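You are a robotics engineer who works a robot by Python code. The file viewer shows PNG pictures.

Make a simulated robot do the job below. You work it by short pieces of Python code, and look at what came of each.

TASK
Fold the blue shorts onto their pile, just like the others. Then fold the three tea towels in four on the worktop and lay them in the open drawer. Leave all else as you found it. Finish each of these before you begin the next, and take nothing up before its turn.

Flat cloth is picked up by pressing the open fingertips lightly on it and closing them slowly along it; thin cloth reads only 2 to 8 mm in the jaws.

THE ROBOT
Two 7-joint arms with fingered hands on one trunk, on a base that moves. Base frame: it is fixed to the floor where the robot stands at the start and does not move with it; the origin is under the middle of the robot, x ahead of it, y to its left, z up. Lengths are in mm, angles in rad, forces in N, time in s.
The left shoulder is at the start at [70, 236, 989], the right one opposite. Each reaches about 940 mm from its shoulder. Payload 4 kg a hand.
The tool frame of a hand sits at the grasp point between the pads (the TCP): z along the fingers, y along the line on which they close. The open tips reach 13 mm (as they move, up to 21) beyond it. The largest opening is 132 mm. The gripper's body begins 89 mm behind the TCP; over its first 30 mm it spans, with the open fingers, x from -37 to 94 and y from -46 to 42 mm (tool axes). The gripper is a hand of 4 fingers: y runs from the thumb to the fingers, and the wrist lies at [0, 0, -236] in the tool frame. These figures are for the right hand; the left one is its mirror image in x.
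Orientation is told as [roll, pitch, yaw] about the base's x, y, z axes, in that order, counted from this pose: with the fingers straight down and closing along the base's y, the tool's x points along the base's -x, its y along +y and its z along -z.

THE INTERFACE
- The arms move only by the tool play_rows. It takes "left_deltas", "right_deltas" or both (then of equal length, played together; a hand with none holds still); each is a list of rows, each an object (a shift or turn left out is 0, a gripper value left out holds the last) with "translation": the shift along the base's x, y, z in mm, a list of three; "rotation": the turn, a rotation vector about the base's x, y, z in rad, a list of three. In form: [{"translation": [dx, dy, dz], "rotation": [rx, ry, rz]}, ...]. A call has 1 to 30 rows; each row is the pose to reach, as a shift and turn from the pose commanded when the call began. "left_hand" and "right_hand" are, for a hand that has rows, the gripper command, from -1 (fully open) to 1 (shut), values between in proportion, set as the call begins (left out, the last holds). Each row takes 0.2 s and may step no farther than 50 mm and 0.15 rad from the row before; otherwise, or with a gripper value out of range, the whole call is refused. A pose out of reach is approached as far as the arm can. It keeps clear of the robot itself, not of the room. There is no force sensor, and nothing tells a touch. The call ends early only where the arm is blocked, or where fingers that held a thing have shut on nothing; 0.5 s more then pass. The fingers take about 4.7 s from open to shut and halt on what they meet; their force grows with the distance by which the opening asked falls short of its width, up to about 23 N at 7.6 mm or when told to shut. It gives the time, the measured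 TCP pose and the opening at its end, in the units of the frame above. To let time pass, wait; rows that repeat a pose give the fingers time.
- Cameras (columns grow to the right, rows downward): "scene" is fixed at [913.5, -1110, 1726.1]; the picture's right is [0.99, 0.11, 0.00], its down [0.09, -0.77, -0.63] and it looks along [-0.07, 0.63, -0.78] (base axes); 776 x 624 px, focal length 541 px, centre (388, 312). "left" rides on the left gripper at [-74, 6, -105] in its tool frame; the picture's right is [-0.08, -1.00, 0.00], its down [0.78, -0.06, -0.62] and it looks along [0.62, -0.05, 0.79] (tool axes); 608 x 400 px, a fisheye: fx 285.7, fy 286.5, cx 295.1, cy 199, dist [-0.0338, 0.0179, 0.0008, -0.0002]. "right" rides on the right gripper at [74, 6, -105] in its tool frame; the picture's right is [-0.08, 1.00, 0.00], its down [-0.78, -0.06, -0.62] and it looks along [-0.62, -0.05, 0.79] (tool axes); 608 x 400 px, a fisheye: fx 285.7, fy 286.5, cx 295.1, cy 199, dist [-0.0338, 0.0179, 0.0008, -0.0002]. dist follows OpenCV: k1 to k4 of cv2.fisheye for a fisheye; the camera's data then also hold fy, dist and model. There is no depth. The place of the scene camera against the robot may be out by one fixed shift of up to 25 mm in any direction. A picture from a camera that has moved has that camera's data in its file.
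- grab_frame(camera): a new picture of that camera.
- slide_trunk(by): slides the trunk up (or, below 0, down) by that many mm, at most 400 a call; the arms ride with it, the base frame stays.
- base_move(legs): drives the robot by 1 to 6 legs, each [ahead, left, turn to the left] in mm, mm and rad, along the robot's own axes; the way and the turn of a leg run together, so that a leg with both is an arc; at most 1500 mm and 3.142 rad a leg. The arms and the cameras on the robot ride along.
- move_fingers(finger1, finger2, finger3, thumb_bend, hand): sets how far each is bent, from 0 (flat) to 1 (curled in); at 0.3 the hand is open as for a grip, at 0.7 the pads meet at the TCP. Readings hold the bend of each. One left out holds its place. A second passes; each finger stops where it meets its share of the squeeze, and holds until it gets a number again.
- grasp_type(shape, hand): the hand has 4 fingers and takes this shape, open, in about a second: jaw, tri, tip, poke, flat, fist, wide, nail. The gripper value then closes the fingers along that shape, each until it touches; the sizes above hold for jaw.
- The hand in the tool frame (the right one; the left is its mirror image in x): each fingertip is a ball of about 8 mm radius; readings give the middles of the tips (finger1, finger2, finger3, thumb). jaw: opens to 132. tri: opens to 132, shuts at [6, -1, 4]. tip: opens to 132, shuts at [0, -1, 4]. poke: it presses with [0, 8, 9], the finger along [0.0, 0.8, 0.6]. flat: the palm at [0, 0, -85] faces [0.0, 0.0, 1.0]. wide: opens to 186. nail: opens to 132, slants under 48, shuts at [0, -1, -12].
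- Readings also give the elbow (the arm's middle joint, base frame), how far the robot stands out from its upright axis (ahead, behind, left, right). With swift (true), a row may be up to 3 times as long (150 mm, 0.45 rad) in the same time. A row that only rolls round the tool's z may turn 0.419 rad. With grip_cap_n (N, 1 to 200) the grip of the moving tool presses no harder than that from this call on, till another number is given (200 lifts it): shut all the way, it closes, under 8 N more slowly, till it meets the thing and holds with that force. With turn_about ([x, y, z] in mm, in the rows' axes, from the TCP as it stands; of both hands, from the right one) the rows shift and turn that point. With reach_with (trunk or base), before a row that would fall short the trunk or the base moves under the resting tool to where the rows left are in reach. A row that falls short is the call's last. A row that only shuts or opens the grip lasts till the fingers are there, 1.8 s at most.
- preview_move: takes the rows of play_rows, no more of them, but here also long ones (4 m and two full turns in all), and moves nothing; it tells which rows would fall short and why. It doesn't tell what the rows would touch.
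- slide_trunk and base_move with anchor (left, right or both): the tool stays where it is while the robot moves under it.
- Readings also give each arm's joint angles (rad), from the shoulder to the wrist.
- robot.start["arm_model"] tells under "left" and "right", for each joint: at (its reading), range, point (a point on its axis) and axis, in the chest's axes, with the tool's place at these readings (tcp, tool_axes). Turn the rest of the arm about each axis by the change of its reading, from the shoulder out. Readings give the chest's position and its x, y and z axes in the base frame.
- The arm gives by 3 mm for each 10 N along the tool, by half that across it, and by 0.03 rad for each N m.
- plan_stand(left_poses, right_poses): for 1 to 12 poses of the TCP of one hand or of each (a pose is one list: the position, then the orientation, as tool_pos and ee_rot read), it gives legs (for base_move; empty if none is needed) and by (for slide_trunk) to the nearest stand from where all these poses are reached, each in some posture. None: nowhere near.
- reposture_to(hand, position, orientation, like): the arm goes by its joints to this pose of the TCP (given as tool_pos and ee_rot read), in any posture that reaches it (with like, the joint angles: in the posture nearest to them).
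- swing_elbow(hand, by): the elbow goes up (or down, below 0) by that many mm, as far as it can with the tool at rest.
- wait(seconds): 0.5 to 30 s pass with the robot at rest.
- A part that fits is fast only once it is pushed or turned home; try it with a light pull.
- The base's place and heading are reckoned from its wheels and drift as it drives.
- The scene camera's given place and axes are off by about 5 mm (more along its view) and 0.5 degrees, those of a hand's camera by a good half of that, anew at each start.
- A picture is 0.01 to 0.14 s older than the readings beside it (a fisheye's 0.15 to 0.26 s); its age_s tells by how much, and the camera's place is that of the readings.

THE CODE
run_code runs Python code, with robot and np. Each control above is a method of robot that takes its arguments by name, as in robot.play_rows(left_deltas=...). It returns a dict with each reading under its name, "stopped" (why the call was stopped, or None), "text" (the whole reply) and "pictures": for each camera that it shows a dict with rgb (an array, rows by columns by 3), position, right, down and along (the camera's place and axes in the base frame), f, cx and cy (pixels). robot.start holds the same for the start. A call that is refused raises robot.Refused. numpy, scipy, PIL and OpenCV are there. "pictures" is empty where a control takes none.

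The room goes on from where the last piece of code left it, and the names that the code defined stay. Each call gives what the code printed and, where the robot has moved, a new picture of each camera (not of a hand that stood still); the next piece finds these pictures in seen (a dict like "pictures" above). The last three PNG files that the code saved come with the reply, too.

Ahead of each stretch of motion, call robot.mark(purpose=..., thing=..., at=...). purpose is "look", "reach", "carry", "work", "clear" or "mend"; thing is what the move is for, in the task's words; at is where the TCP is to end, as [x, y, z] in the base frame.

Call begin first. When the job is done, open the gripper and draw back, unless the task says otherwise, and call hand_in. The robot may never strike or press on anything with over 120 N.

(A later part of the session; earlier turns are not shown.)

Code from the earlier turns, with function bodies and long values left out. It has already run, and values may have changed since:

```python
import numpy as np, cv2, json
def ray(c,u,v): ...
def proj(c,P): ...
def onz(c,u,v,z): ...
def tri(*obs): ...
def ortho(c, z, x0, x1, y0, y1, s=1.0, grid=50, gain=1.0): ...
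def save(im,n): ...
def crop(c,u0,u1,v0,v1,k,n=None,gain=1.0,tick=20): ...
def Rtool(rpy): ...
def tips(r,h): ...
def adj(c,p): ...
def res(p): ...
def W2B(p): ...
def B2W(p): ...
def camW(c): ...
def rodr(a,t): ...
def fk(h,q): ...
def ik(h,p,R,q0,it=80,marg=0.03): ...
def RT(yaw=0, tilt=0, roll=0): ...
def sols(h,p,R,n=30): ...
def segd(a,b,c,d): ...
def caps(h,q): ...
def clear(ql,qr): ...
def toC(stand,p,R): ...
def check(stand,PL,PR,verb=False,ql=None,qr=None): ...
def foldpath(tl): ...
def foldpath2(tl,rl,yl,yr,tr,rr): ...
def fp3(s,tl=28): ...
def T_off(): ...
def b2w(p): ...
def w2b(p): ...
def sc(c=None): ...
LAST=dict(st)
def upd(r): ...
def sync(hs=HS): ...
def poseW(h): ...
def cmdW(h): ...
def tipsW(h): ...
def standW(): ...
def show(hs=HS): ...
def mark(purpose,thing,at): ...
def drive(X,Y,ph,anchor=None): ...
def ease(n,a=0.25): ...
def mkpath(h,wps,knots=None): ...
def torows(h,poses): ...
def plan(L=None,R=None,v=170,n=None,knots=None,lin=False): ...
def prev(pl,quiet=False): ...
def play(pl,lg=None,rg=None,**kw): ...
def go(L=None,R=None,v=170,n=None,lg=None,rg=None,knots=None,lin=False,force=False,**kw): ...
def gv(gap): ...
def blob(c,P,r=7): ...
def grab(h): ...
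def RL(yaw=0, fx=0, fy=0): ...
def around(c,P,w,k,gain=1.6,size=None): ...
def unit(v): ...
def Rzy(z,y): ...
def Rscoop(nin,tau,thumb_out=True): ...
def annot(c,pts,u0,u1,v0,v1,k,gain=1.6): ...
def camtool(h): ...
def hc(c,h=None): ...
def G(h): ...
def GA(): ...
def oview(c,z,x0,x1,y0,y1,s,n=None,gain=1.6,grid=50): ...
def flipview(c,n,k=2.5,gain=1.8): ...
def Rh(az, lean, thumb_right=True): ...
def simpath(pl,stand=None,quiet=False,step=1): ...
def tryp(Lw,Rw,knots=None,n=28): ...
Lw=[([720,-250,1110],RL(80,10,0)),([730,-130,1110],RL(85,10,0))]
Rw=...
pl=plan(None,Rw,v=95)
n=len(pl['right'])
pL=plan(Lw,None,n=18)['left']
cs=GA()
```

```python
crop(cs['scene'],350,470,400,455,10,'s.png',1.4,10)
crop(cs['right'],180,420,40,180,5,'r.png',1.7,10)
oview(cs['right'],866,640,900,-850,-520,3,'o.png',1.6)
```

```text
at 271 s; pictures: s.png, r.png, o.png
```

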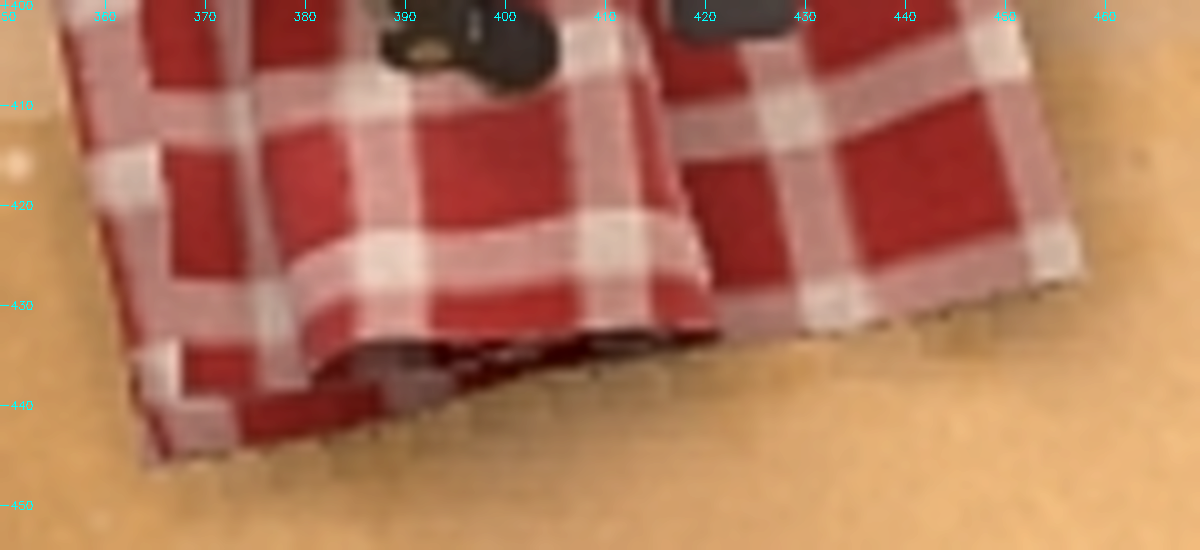

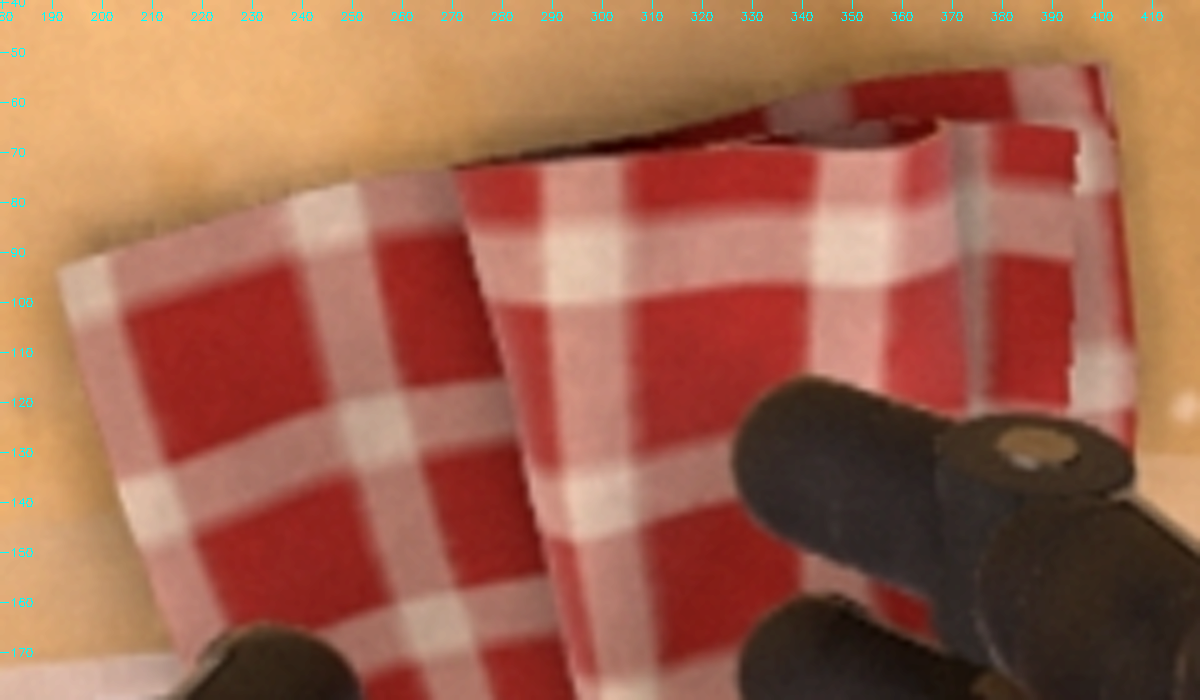

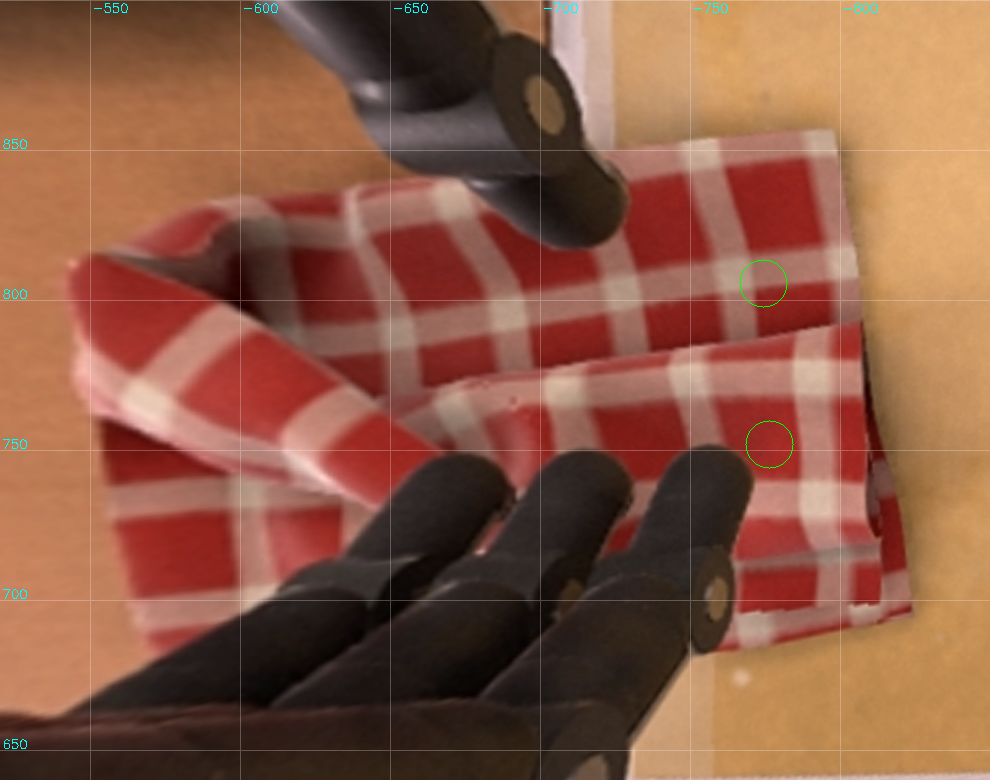

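```python
tgt=np.array([784,-775,873.5])
go(R=[([784,-775,900],RT(98)),tgt],n=7,rg=gv(24))
c0=G('right')
go(R=[tgt],n=6,rg=gv(0.3))
show(['right']);print(tipsW('right').round(1),LAST['right_bend'])
c=G('right');crop(c0,130,450,0,260,3,'r0.png',1.7);crop(c,130,450,0,260,3,'r.png',1.7)
```

```text
right W [ 785.7 -774.9  876.2] cmd [ 784.  -775.   873.5] z [ 0.  0. -1.] y [-0.99 -0.14 -0.  ] gap 0.0 q [ 1.48  0.38 -2.22  1.23 -0.89  0.13 -0.78]
stand [ 198.1 -572.7    0.1 1410. ] t 275.5
[[ 798.  -796.3  877.2]
 [ 775.9 -775.9  868.6]
 [ 794.5 -750.3  877.1]
 [ 787.  -775.   874. ]] [0.78, 0.68, 0.78, 0.7]
at 276 s; pictures: scene, right, r0.png, r.png
```

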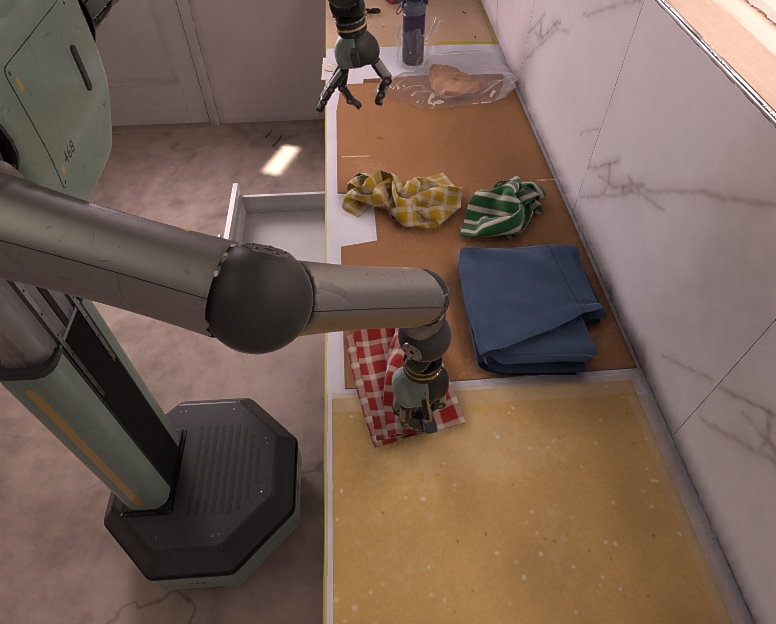

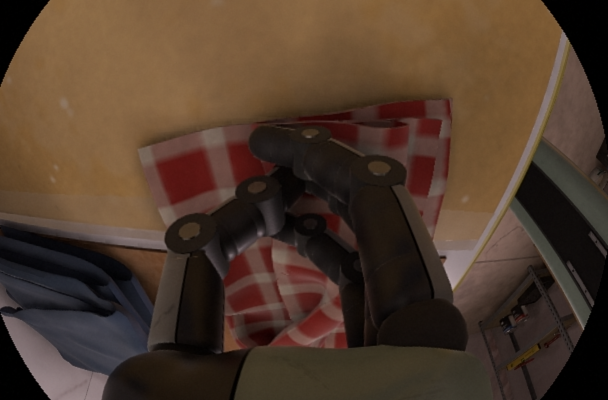

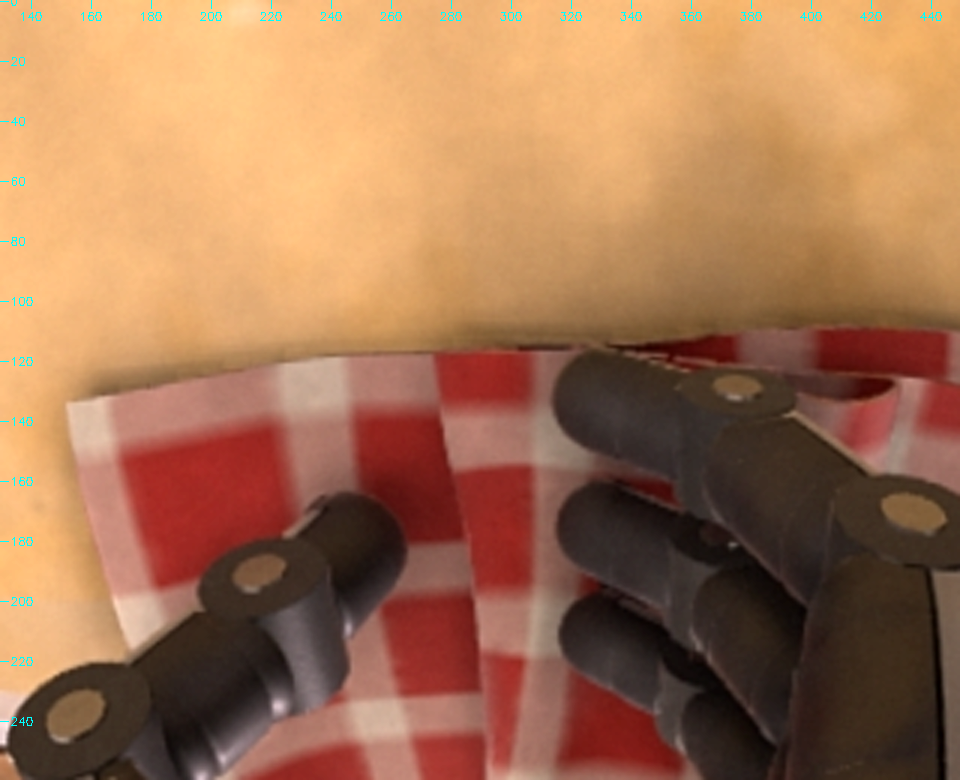

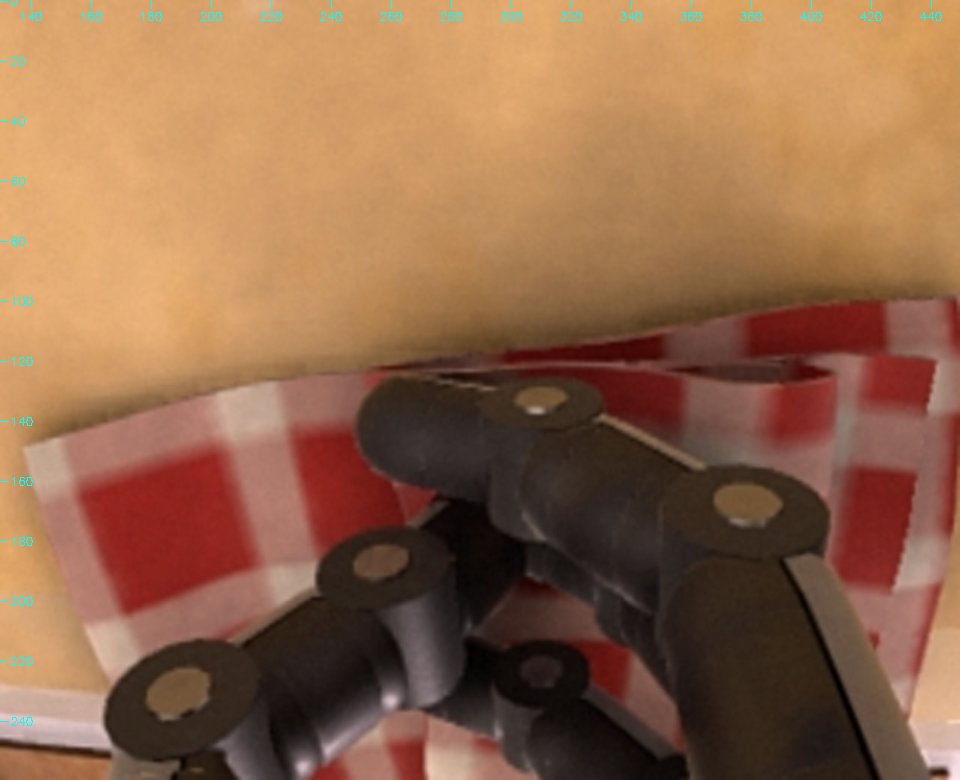

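```python
go(R=[([784,-775,895],RT(98)),([752,-772,905],RT(100))],n=10,rg=gv(58))
show(['right']);print(tipsW('right').round(1),LAST['right_bend'])
cs=GA()
crop(cs['right'],100,520,0,330,2,'r.png',1.7)
oview(cs['right'],864,640,900,-850,-520,3,'o.png',1.6)
```

```text
right W [ 751.7 -772.6  905.6] cmd [ 752. -772.  905.] z [ 0.  0. -1.] y [-0.99 -0.17 -0.  ] gap 57.2 q [ 1.56  0.48 -2.2   1.46 -0.93  0.05 -0.74]
stand [ 198.  -572.7    0.1 1410.2] t 277.8
[[ 718.8 -802.4  900.3]
 [ 715.3 -779.2  900.5]
 [ 712.1 -756.1  900.7]
 [ 789.1 -765.9  901.9]] [0.53, 0.53, 0.53, 0.53]
at 278 s; pictures: scene, right, r.png, o.png
```

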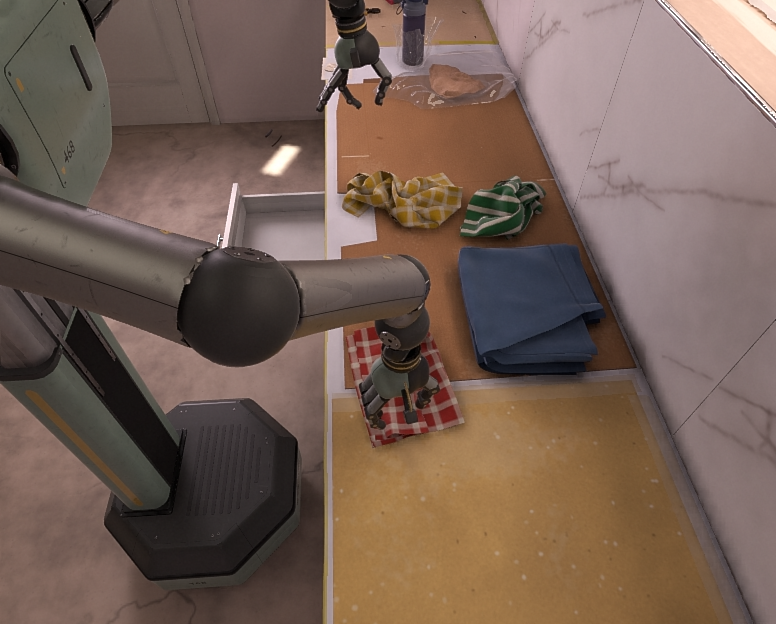

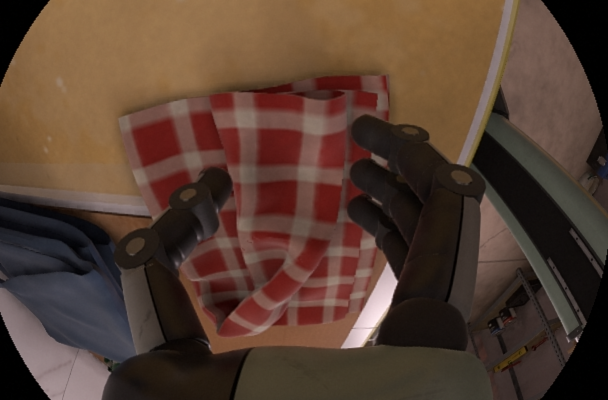

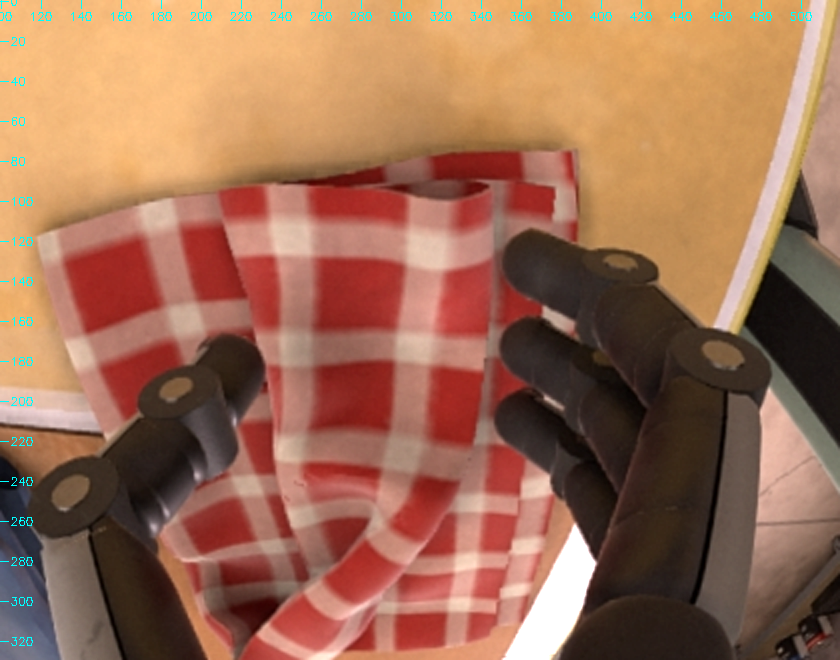

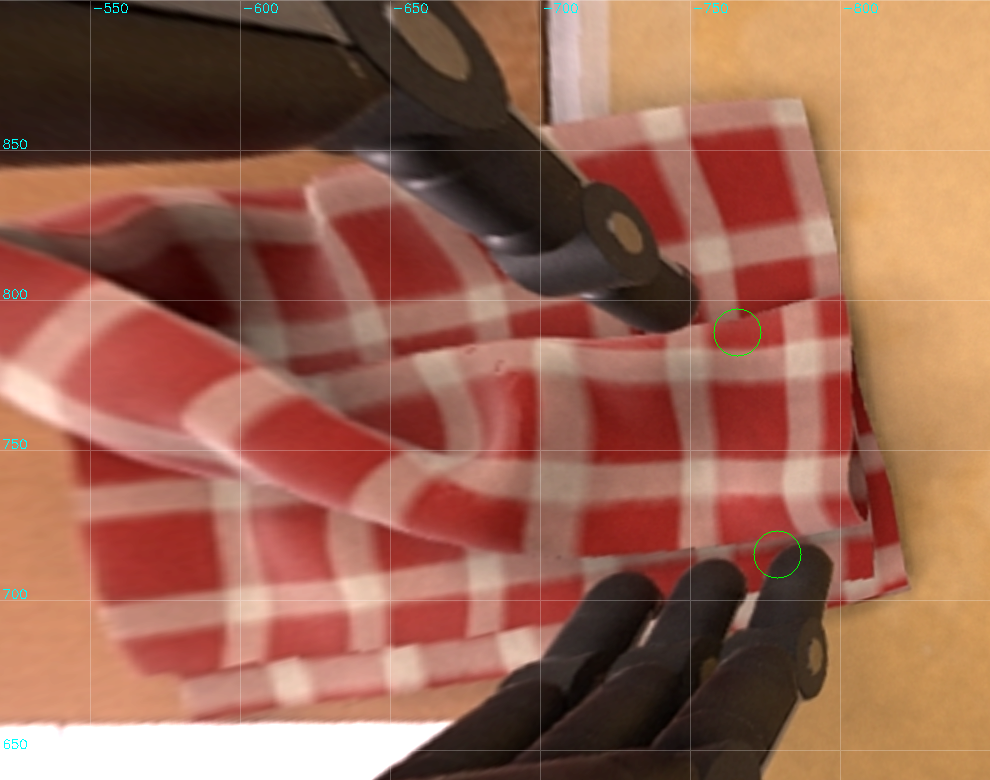

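```python
Rm=RT(100);d=-Rm[:,1]
p0=np.array([746,-770,870.5])
go(R=[(p0,Rm)],n=4)
print(poseW('right')[0].round(1),tipsW('right').round(1))
go(R=[(p0+d*33,Rm)],n=12,lin=True,rg=gv(124))
show(['right']);print(tipsW('right').round(1),LAST['right_bend'])
cs=GA()
crop(cs['right'],60,520,0,380,2,'r.png',1.7)
oview(cs['right'],864,640,900,-850,-520,3,'o.png',1.6)
```

```text
[ 746.4 -770.8  873.5] [[ 713.6 -800.6  868.2]
 [ 710.  -777.4  868.4]
 [ 706.8 -754.3  868.6]
 [ 783.8 -764.1  869.8]]
right W [ 778.  -764.9  872.2] cmd [ 778.5 -764.3  870.5] z [-0.  0. -1.] y [-0.99 -0.17  0.  ] gap 124.7 q [ 1.47  0.38 -2.21  1.25 -0.9   0.11 -0.8 ]
stand [ 198.  -572.7    0.1 1410.2] t 282.0
[[ 713.9 -799.4  866.6]
 [ 710.8 -777.2  867.4]
 [ 705.2 -754.1  866.3]
 [ 849.2 -753.   868.5]] [0.33, 0.33, 0.33, 0.32]
at 282 s; pictures: scene, right, r.png, o.png
```

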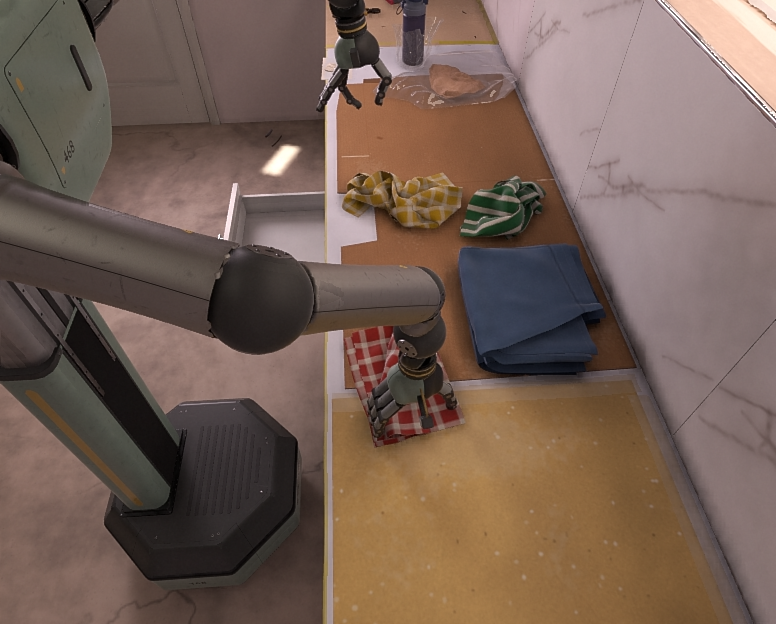

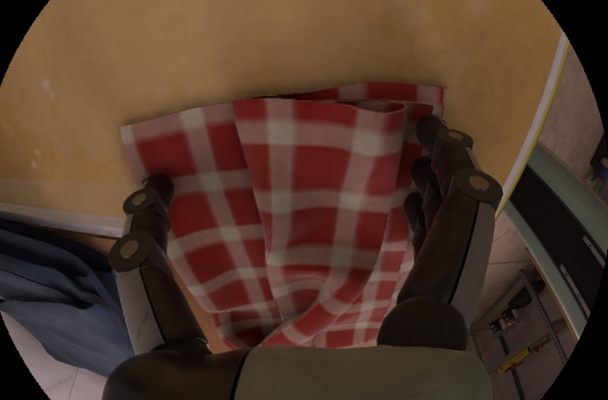

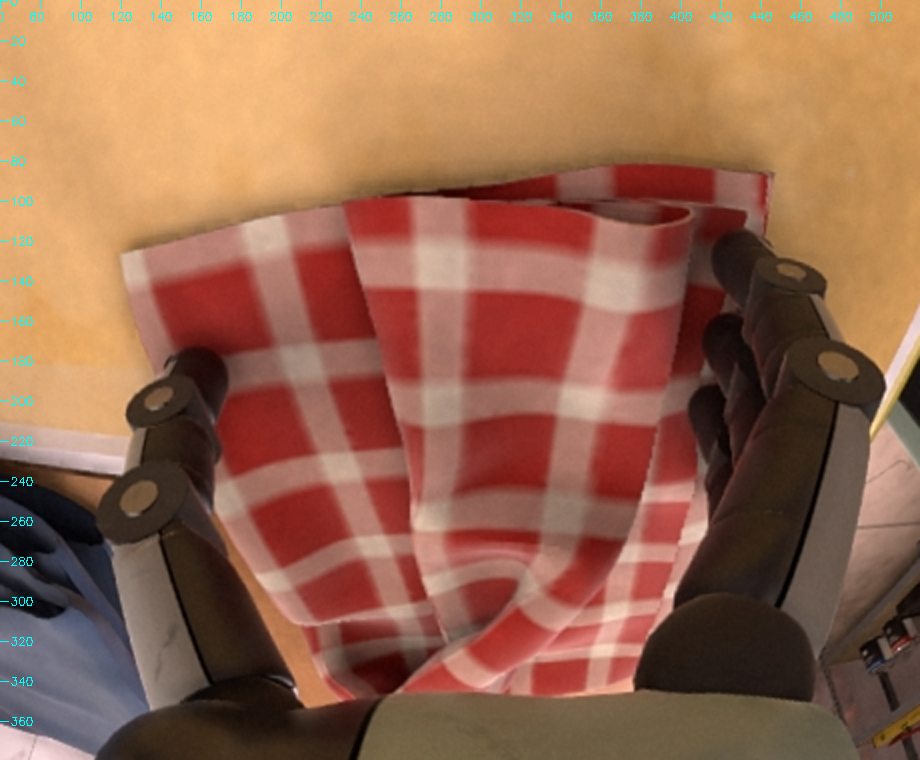

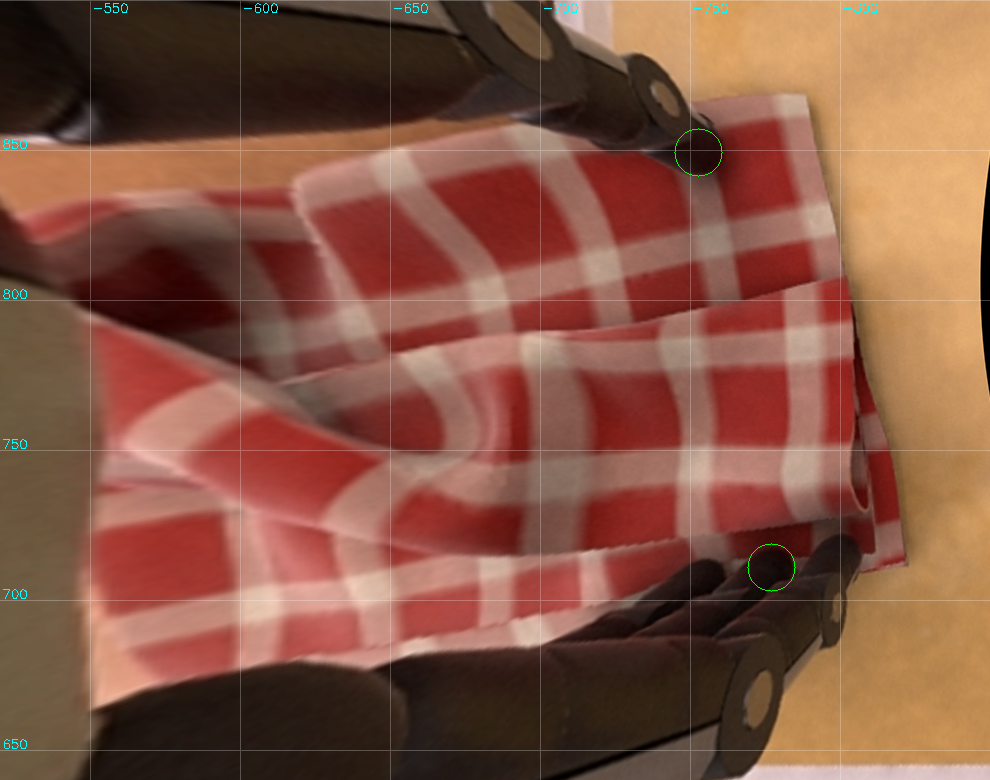

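```python
def jq(h): return np.array(LAST[h+'_joint angles'])
def tryik(Lp,Rp,stand=None,ql=None,qr=None,steps=12,quiet=False):
    st=standW() if stand is None else stand
    q={'left':jq('left') if ql is None else ql,'right':jq('right') if qr is None else qr};out=[]
    for a,b in zip(Lp,Rp):
        es=[]
        for h,w in(('left',a),('right',b)):
            q[h],e=ik(h,*toC(st,w[0],w[1]),q[h],it=200);es.append(round(e,1))
        if not quiet: print(es,'clr',round(clear(q['left'],q['right'])),q['left'].round(2),q['right'].round(2))
    return q
Lw=[([700,-400,1050],RL(140,15,0)),([690,-580,950],RL(180,20,0)),([692,-585,872],RL(180,20,0)),([692,-585,1140],RL(180,20,0)),([590,-505,1140],RL(90,20,-12))]
Rw=[([800,-720,960],RL(130,0,0)),([820,-570,960],RL(180,-3,0)),([820,-565,895],RL(180,-3,0)),([830,-570,1160],RL(180,0,0)),([590,-645,1160],RL(90,20,12))]
tryik(Lw,Rw)
tryp(Lw,Rw,None,50)
```

```text
[np.float64(0.0), np.float64(0.0)] clr 236 [ 1.8   0.65 -2.06  2.06 -1.12 -0.25  0.66] [ 1.66  0.26 -2.26  1.28 -0.94  0.27 -1.2 ]
[np.float64(0.0), np.float64(0.1)] clr 10 [ 1.48  0.12 -1.99  1.72 -1.16 -0.5   1.59] [ 1.61 -0.22 -2.48  0.82 -0.85  0.65 -1.88]
[np.float64(0.2), np.float64(0.3)] clr -8 [ 1.34  0.07 -2.08  1.54 -0.99 -0.55  1.45] [ 1.34 -0.34 -2.54  0.41 -0.92  0.7  -2.06]
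[np.float64(0.0), np.float64(0.0)] clr 12 [ 1.8   0.17 -1.73  1.91 -1.44 -0.17  1.74] [ 1.85 -0.1  -2.01  0.88 -1.39  0.52 -2.17]
[np.float64(3.4), np.float64(8.3)] clr 77 [ 1.7   0.56 -1.61  2.48 -1.44 -0.29  0.39] [ 1.75  0.58 -1.58  2.48 -1.44 -0.21  0.38]
n 52 right hand would fall short: row 13, 30 (row 13: the arm would meet the other arm; short by 22.0 mm and 0.0 rad; the last pose is in reach with the trunk moved by 50.0 mm; with reach_with the robot looks for a place from which the rows are in reach)
at 282 s; pictures: scene
```

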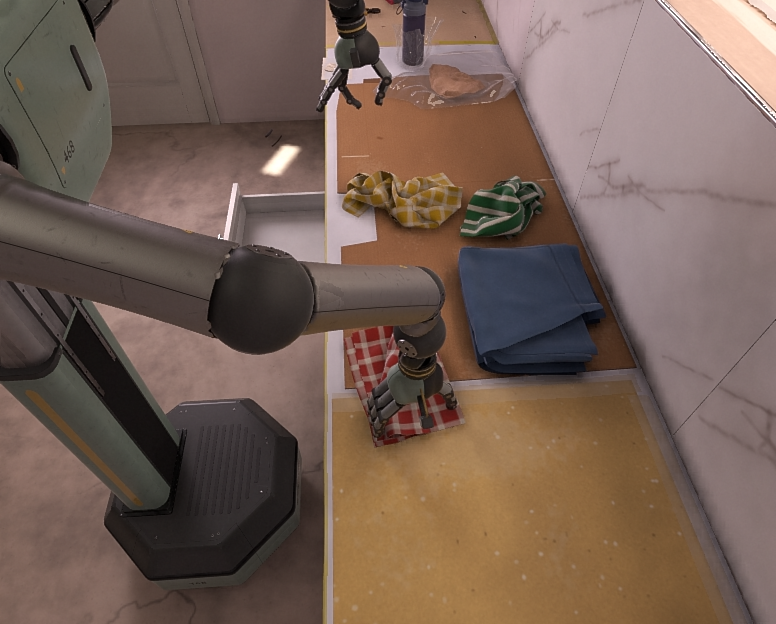

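```python
for rl,ll,ry in[((0,22),(25,0),180),((0,28),(28,0),170),((5,30),(30,0),160)]:
    print('==',rl,ll,ry)
    Lw=[([700,-400,1050],RL(140,15,0)),([690,-580,950],RL(180,*ll)),([692,-585,872],RL(180,*ll)),([692,-585,1120],RL(180,ll[0],-8)),([640,-510,1130],RL(135,22,-14)),([605,-505,1080],RL(90,20,-14))]
    Rw=[([800,-720,960],RL(130,0,10)),([820,-570,960],RL(ry,*rl)),([820,-565,895],RL(ry,*rl)),([830,-570,1140],RL(180,*rl)),([740,-610,1150],RL(135,12,18)),([605,-645,1100],RL(90,20,14))]
    tryik(Lw,Rw)
    tryp(Lw,Rw,None,50)
```

```text
== (0, 22) (25, 0) 180
[np.float64(0.0), np.float64(0.0)] clr 274 [ 1.8   0.65 -2.06  2.06 -1.12 -0.25  0.66] [ 1.64  0.39 -2.23  1.32 -0.82  0.31 -1.25]
[np.float64(0.0), np.float64(0.0)] clr 71 [ 1.47  0.1  -2.01  1.76 -1.18 -0.62  1.65] [ 1.61  0.14 -2.3   1.15 -0.52  0.46 -1.89]
[np.float64(0.2), np.float64(0.2)] clr 71 [ 1.33  0.06 -2.11  1.57 -0.99 -0.67  1.49] [ 1.46  0.07 -2.34  0.97 -0.46  0.47 -1.93]
[np.float64(0.0), np.float64(0.0)] clr 80 [ 1.71  0.27 -1.73  2.04 -1.35 -0.38  1.78] [ 1.94  0.21 -2.21  1.31 -0.69  0.62 -1.82]
[np.float64(0.0), np.float64(0.1)] clr 83 [ 1.76  0.6  -1.75  2.36 -1.24 -0.36  0.98] [ 1.97  0.51 -2.01  1.92 -0.89  0.09 -0.89]
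[np.float64(0.0), np.float64(0.0)] clr 81 [ 1.68  0.59 -1.86  2.41 -1.18 -0.49  0.21] [ 1.9   0.56 -2.02  2.44 -1.04 -0.41  0.26]
n 51 every row is in reach
== (0, 28) (28, 0) 170
[np.float64(0.0), np.float64(0.0)] clr 274 [ 1.8   0.65 -2.06  2.06 -1.12 -0.25  0.66] [ 1.64  0.39 -2.23  1.32 -0.82  0.31 -1.25]
[np.float64(0.0), np.float64(0.3)] clr 71 [ 1.45  0.09 -2.02  1.77 -1.19 -0.69  1.68] [ 1.56  0.22 -2.23  1.17 -0.48  0.46 -1.78]
[np.float64(0.3), np.float64(0.2)] clr 71 [ 1.32  0.05 -2.12  1.59 -0.98 -0.75  1.51] [ 1.42  0.14 -2.27  0.98 -0.42  0.48 -1.82]
[np.float64(0.0), np.float64(0.0)] clr 80 [ 1.7   0.26 -1.73  2.06 -1.39 -0.46  1.83] [ 1.91  0.29 -2.19  1.35 -0.6   0.62 -1.82]
[np.float64(0.0), np.float64(0.1)] clr 83 [ 1.74  0.61 -1.72  2.36 -1.27 -0.36  0.98] [ 1.98  0.51 -2.02  1.92 -0.88  0.1  -0.89]
[np.float64(0.0), np.float64(0.0)] clr 81 [ 1.66  0.6  -1.83  2.41 -1.21 -0.49  0.21] [ 1.91  0.56 -2.03  2.44 -1.02 -0.41  0.26]
n 52 every row is in reach
== (5, 30) (30, 0) 160
[np.float64(0.0), np.float64(0.0)] clr 274 [ 1.8   0.65 -2.06  2.06 -1.12 -0.25  0.66] [ 1.64  0.39 -2.23  1.32 -0.82  0.31 -1.25]
[np.float64(0.0), np.float64(0.1)] clr 71 [ 1.44  0.09 -2.03  1.78 -1.2  -0.74  1.71] [ 1.54  0.3  -2.18  1.27 -0.45  0.31 -1.62]
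[np.float64(0.3), np.float64(0.1)] clr 72 [ 1.31  0.05 -2.13  1.6  -0.98 -0.79  1.53] [ 1.41  0.22 -2.21  1.1  -0.38  0.33 -1.67]
[np.float64(0.0), np.float64(0.0)] clr 80 [ 1.69  0.25 -1.73  2.08 -1.41 -0.5   1.86] [ 1.91  0.36 -2.18  1.46 -0.55  0.47 -1.79]
[np.float64(0.0), np.float64(0.0)] clr 83 [ 1.73  0.61 -1.72  2.36 -1.27 -0.37  0.98] [ 2.    0.5  -2.04  1.92 -0.86  0.1  -0.88]
[np.float64(0.0), np.float64(0.0)] clr 81 [ 1.65  0.6  -1.82  2.41 -1.21 -0.5   0.21] [ 1.93  0.55 -2.05  2.44 -1.01 -0.41  0.26]
n 52 every row is in reach
at 282 s; pictures: scene
```

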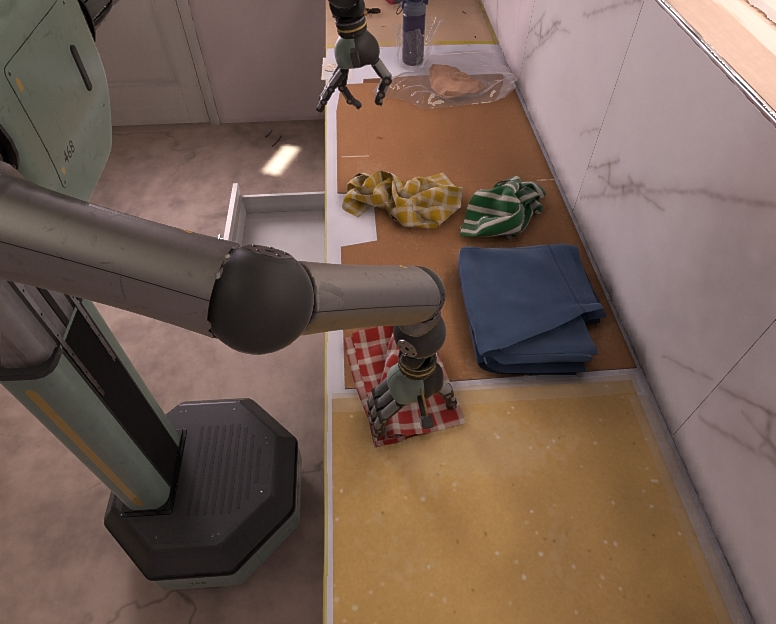

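```python
mark('mend','red tea towel: take the fold by both ends',[820,-640,985])
Lw=[([705,-330,1060],RL(120,15,0)),([690,-500,975],RL(150,22,0))]
Rw=[([780,-765,915],RT(100)),([825,-660,985],RL(150,0,15))]
go(Lw,Rw,n=13,rg=gv(50))
show()
cs=GA()
crop(cs['left'],100,520,0,330,2,'l.png',1.7)
crop(cs['right'],100,520,0,330,2,'r.png',1.7)
crop(cs['scene'],335,475,300,450,6,'s.png',1.4)
```

```text
left W [ 691.5 -498.3  974.8] cmd [ 690. -500.  975.] z [ 0.37  0.   -0.93] y [-0.46 -0.87 -0.19] gap 28.4 q [ 1.58  0.34 -2.05  1.97 -1.14 -0.56  1.07]
right W [ 825.9 -660.2  985. ] cmd [ 825. -660.  985.] z [-0.    0.26 -0.96] y [-0.5  -0.84 -0.23] gap 49.7 q [ 1.67  0.32 -2.2   1.27 -0.77  0.4  -1.54]
stand [ 198.  -572.7    0.1 1409. ] t 285.7
at 286 s; pictures: scene, right, left, l.png, r.png, s.png
```

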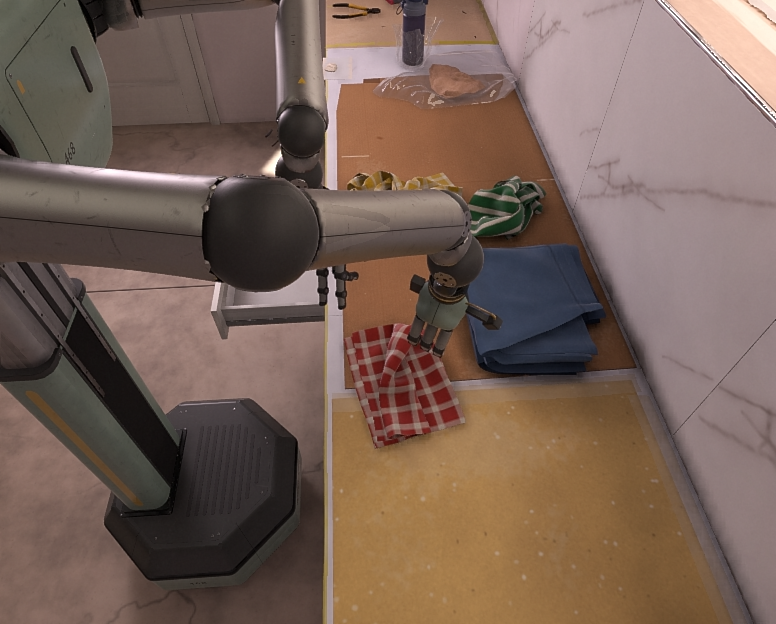

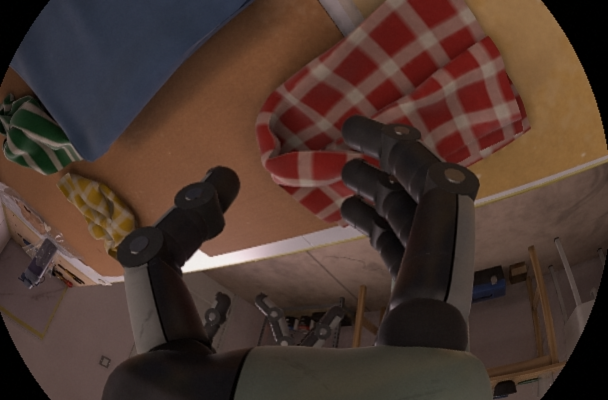

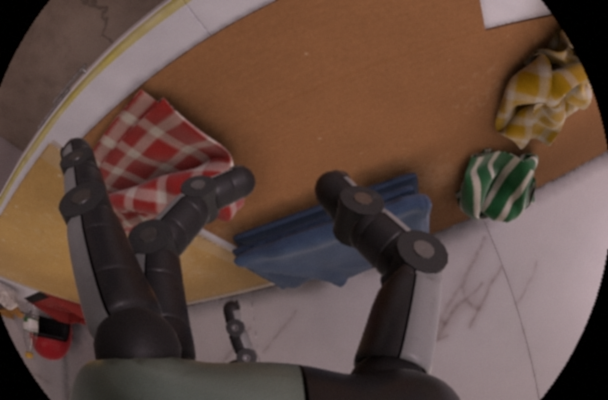

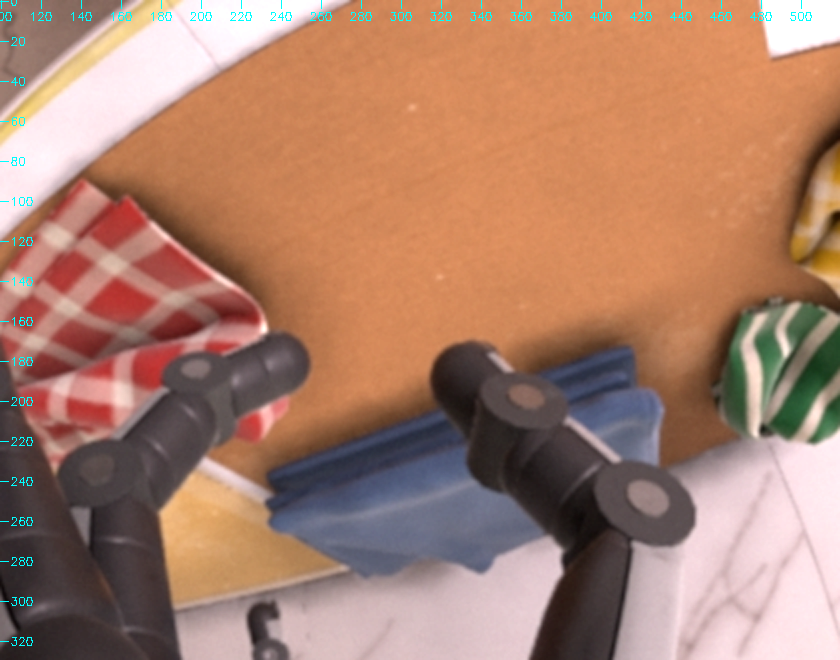

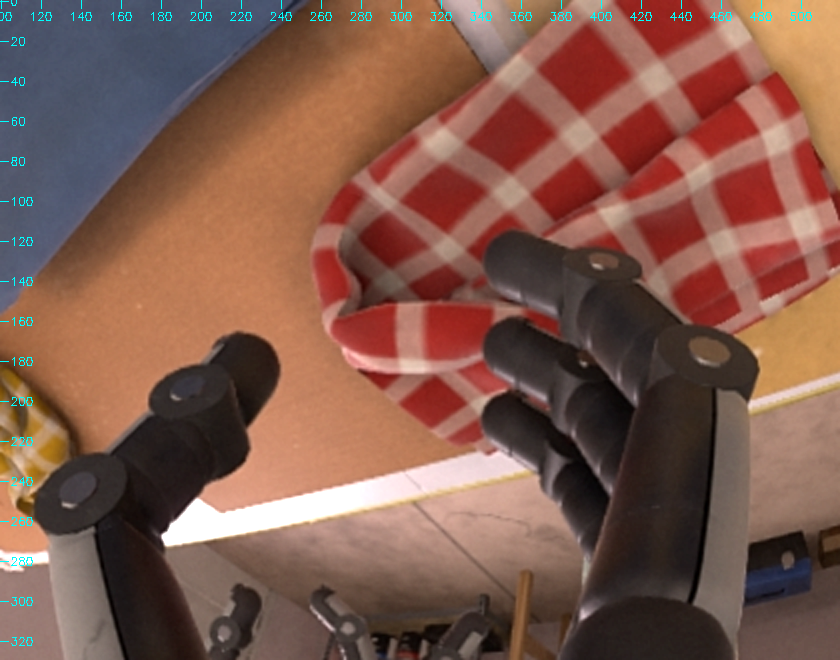

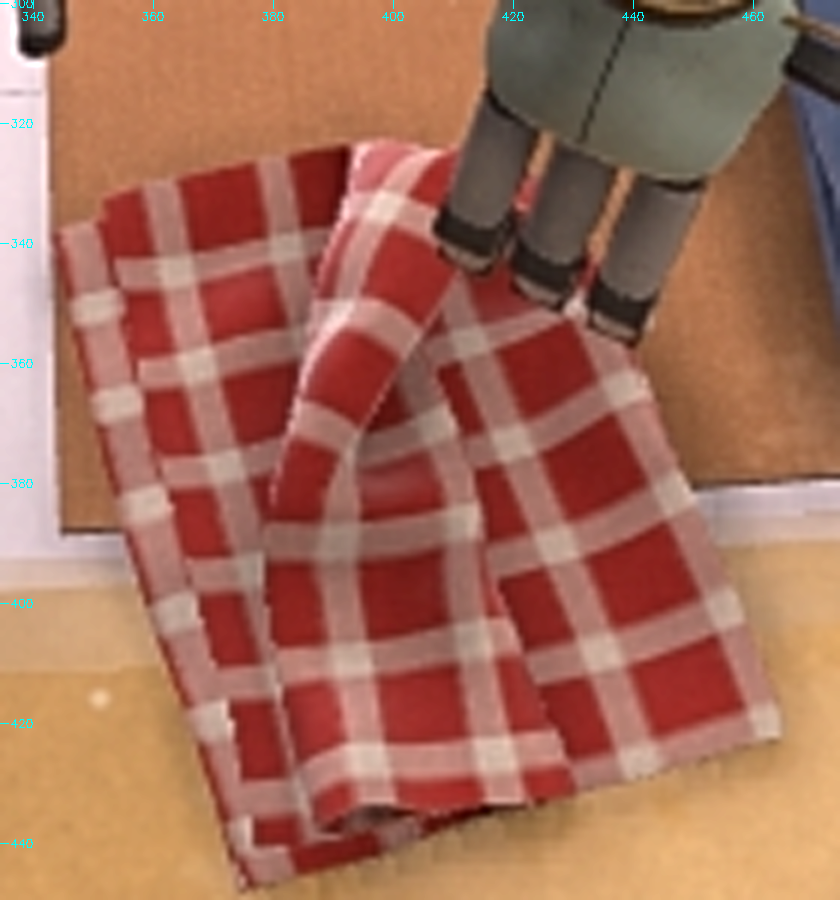

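```python
crop(cs['right'],240,360,60,230,6,'r.png',1.7,10)
crop(cs['left'],120,270,80,240,6,'l.png',1.7,10)
print(onz(cs['left'],141,90,859),onz(cs['left'],164,99,864),onz(cs['scene'],344.5,338,859),onz(cs['scene'],351.5,333,864))
print(tri((cs['left'],141,90),(cs['scene'],344.5,338)),tri((cs['left'],164,99),(cs['scene'],351.5,333)))
for z in (860,875,890,905): print(z,onz(cs['right'],263,120,z).round(),onz(cs['right'],278,90,z).round(),onz(cs['right'],268,160,z).round(),'|',onz(cs['left'],228,218,z).round(),onz(cs['left'],241,203,z).round(),onz(cs['left'],232,162,z).round())
```

```text
[ 656.66272451 -587.785398    859.        ] [ 673.70004197 -575.78719854  864.        ] [ 663.4542993  -586.60594848  859.        ] [ 677.98525733 -578.85942742  864.        ]
(array([ 660.2, -587.6,  858.5]), [3.4, 3.4]) (array([ 676.5, -577.4,  861.1]), [1.5, 1.5])
860 [ 822. -589.  860.] [ 840. -621.  860.] [ 781. -562.  860.] | [ 866. -646.  860.] [ 846. -612.  860.] [ 776. -577.  860.]
875 [ 827. -599.  875.] [ 843. -628.  875.] [ 789. -574.  875.] | [ 844. -631.  875.] [ 826. -600.  875.] [ 761. -568.  875.]
890 [ 831. -609.  890.] [ 847. -636.  890.] [ 796. -586.  890.] | [ 822. -616.  890.] [ 805. -588.  890.] [ 746. -558.  890.]
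905 [ 836. -619.  905.] [ 850. -644.  905.] [ 804. -597.  905.] | [ 800. -601.  905.] [ 785. -575.  905.] [ 731. -549.  905.]
at 286 s; pictures: r.png, l.png
```

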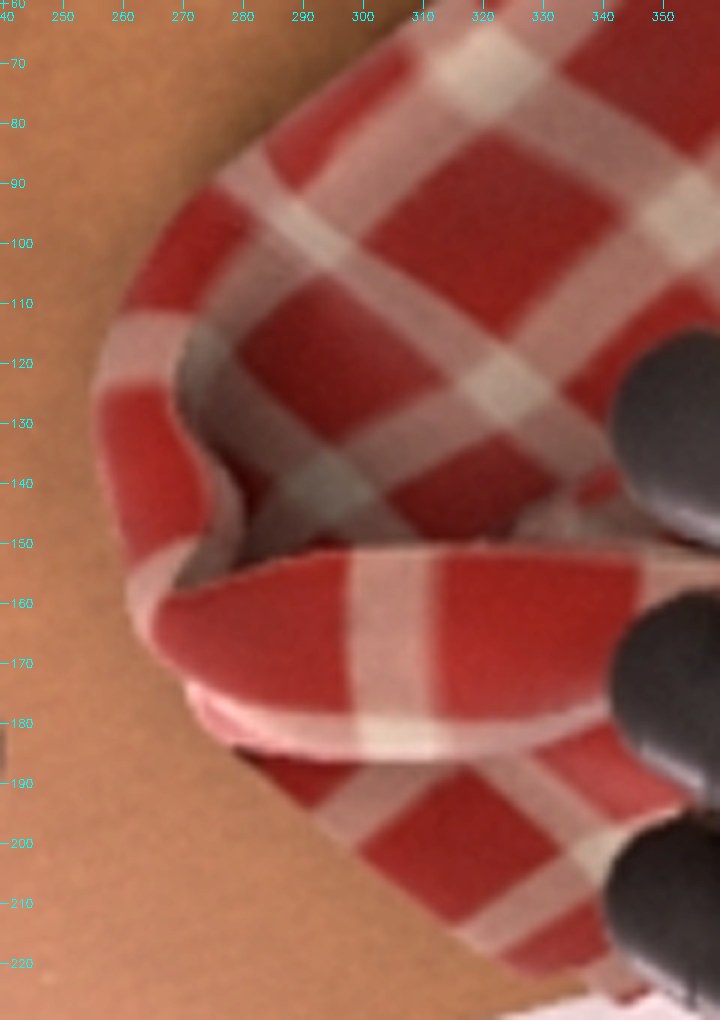

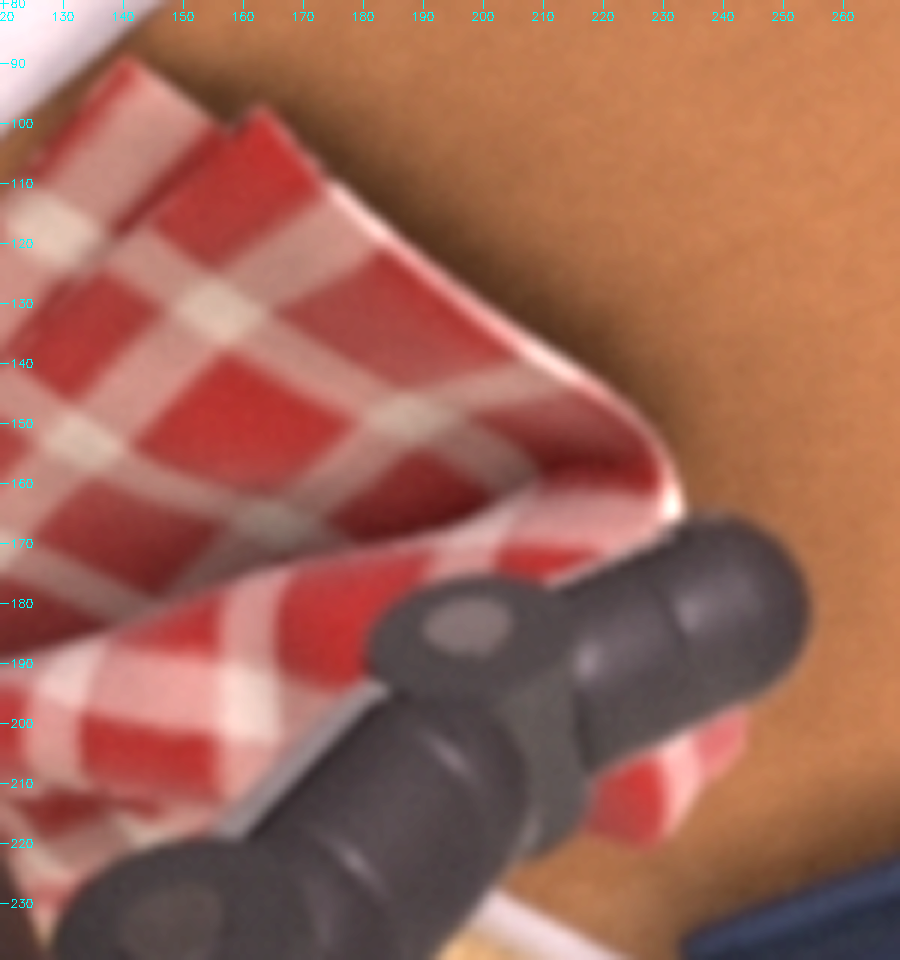

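```python
cR0=cs['right'];cL0=cs['left']
upd(robot.grasp_type(shape='tip',hand='right'));sync(['right'])
go(R=[([822,-600,965],RT(158)),([816,-592,938],RT(158))],n=14,rg=gv(28))
show(['right'])
cs=GA()
crop(cs['right'],180,420,40,260,4,'r.png',1.7,10)
```

```text
right W [ 816.  -591.7  938.3] cmd [ 816. -592.  938.] z [-0. -0. -1.] y [-0.38 -0.93  0.  ] gap 29.4 q [ 1.55 -0.06 -2.22  0.95 -1.01  0.33 -1.64]
stand [ 198.  -572.7    0.1 1409.5] t 289.9
at 290 s; pictures: scene, right, r.png
```

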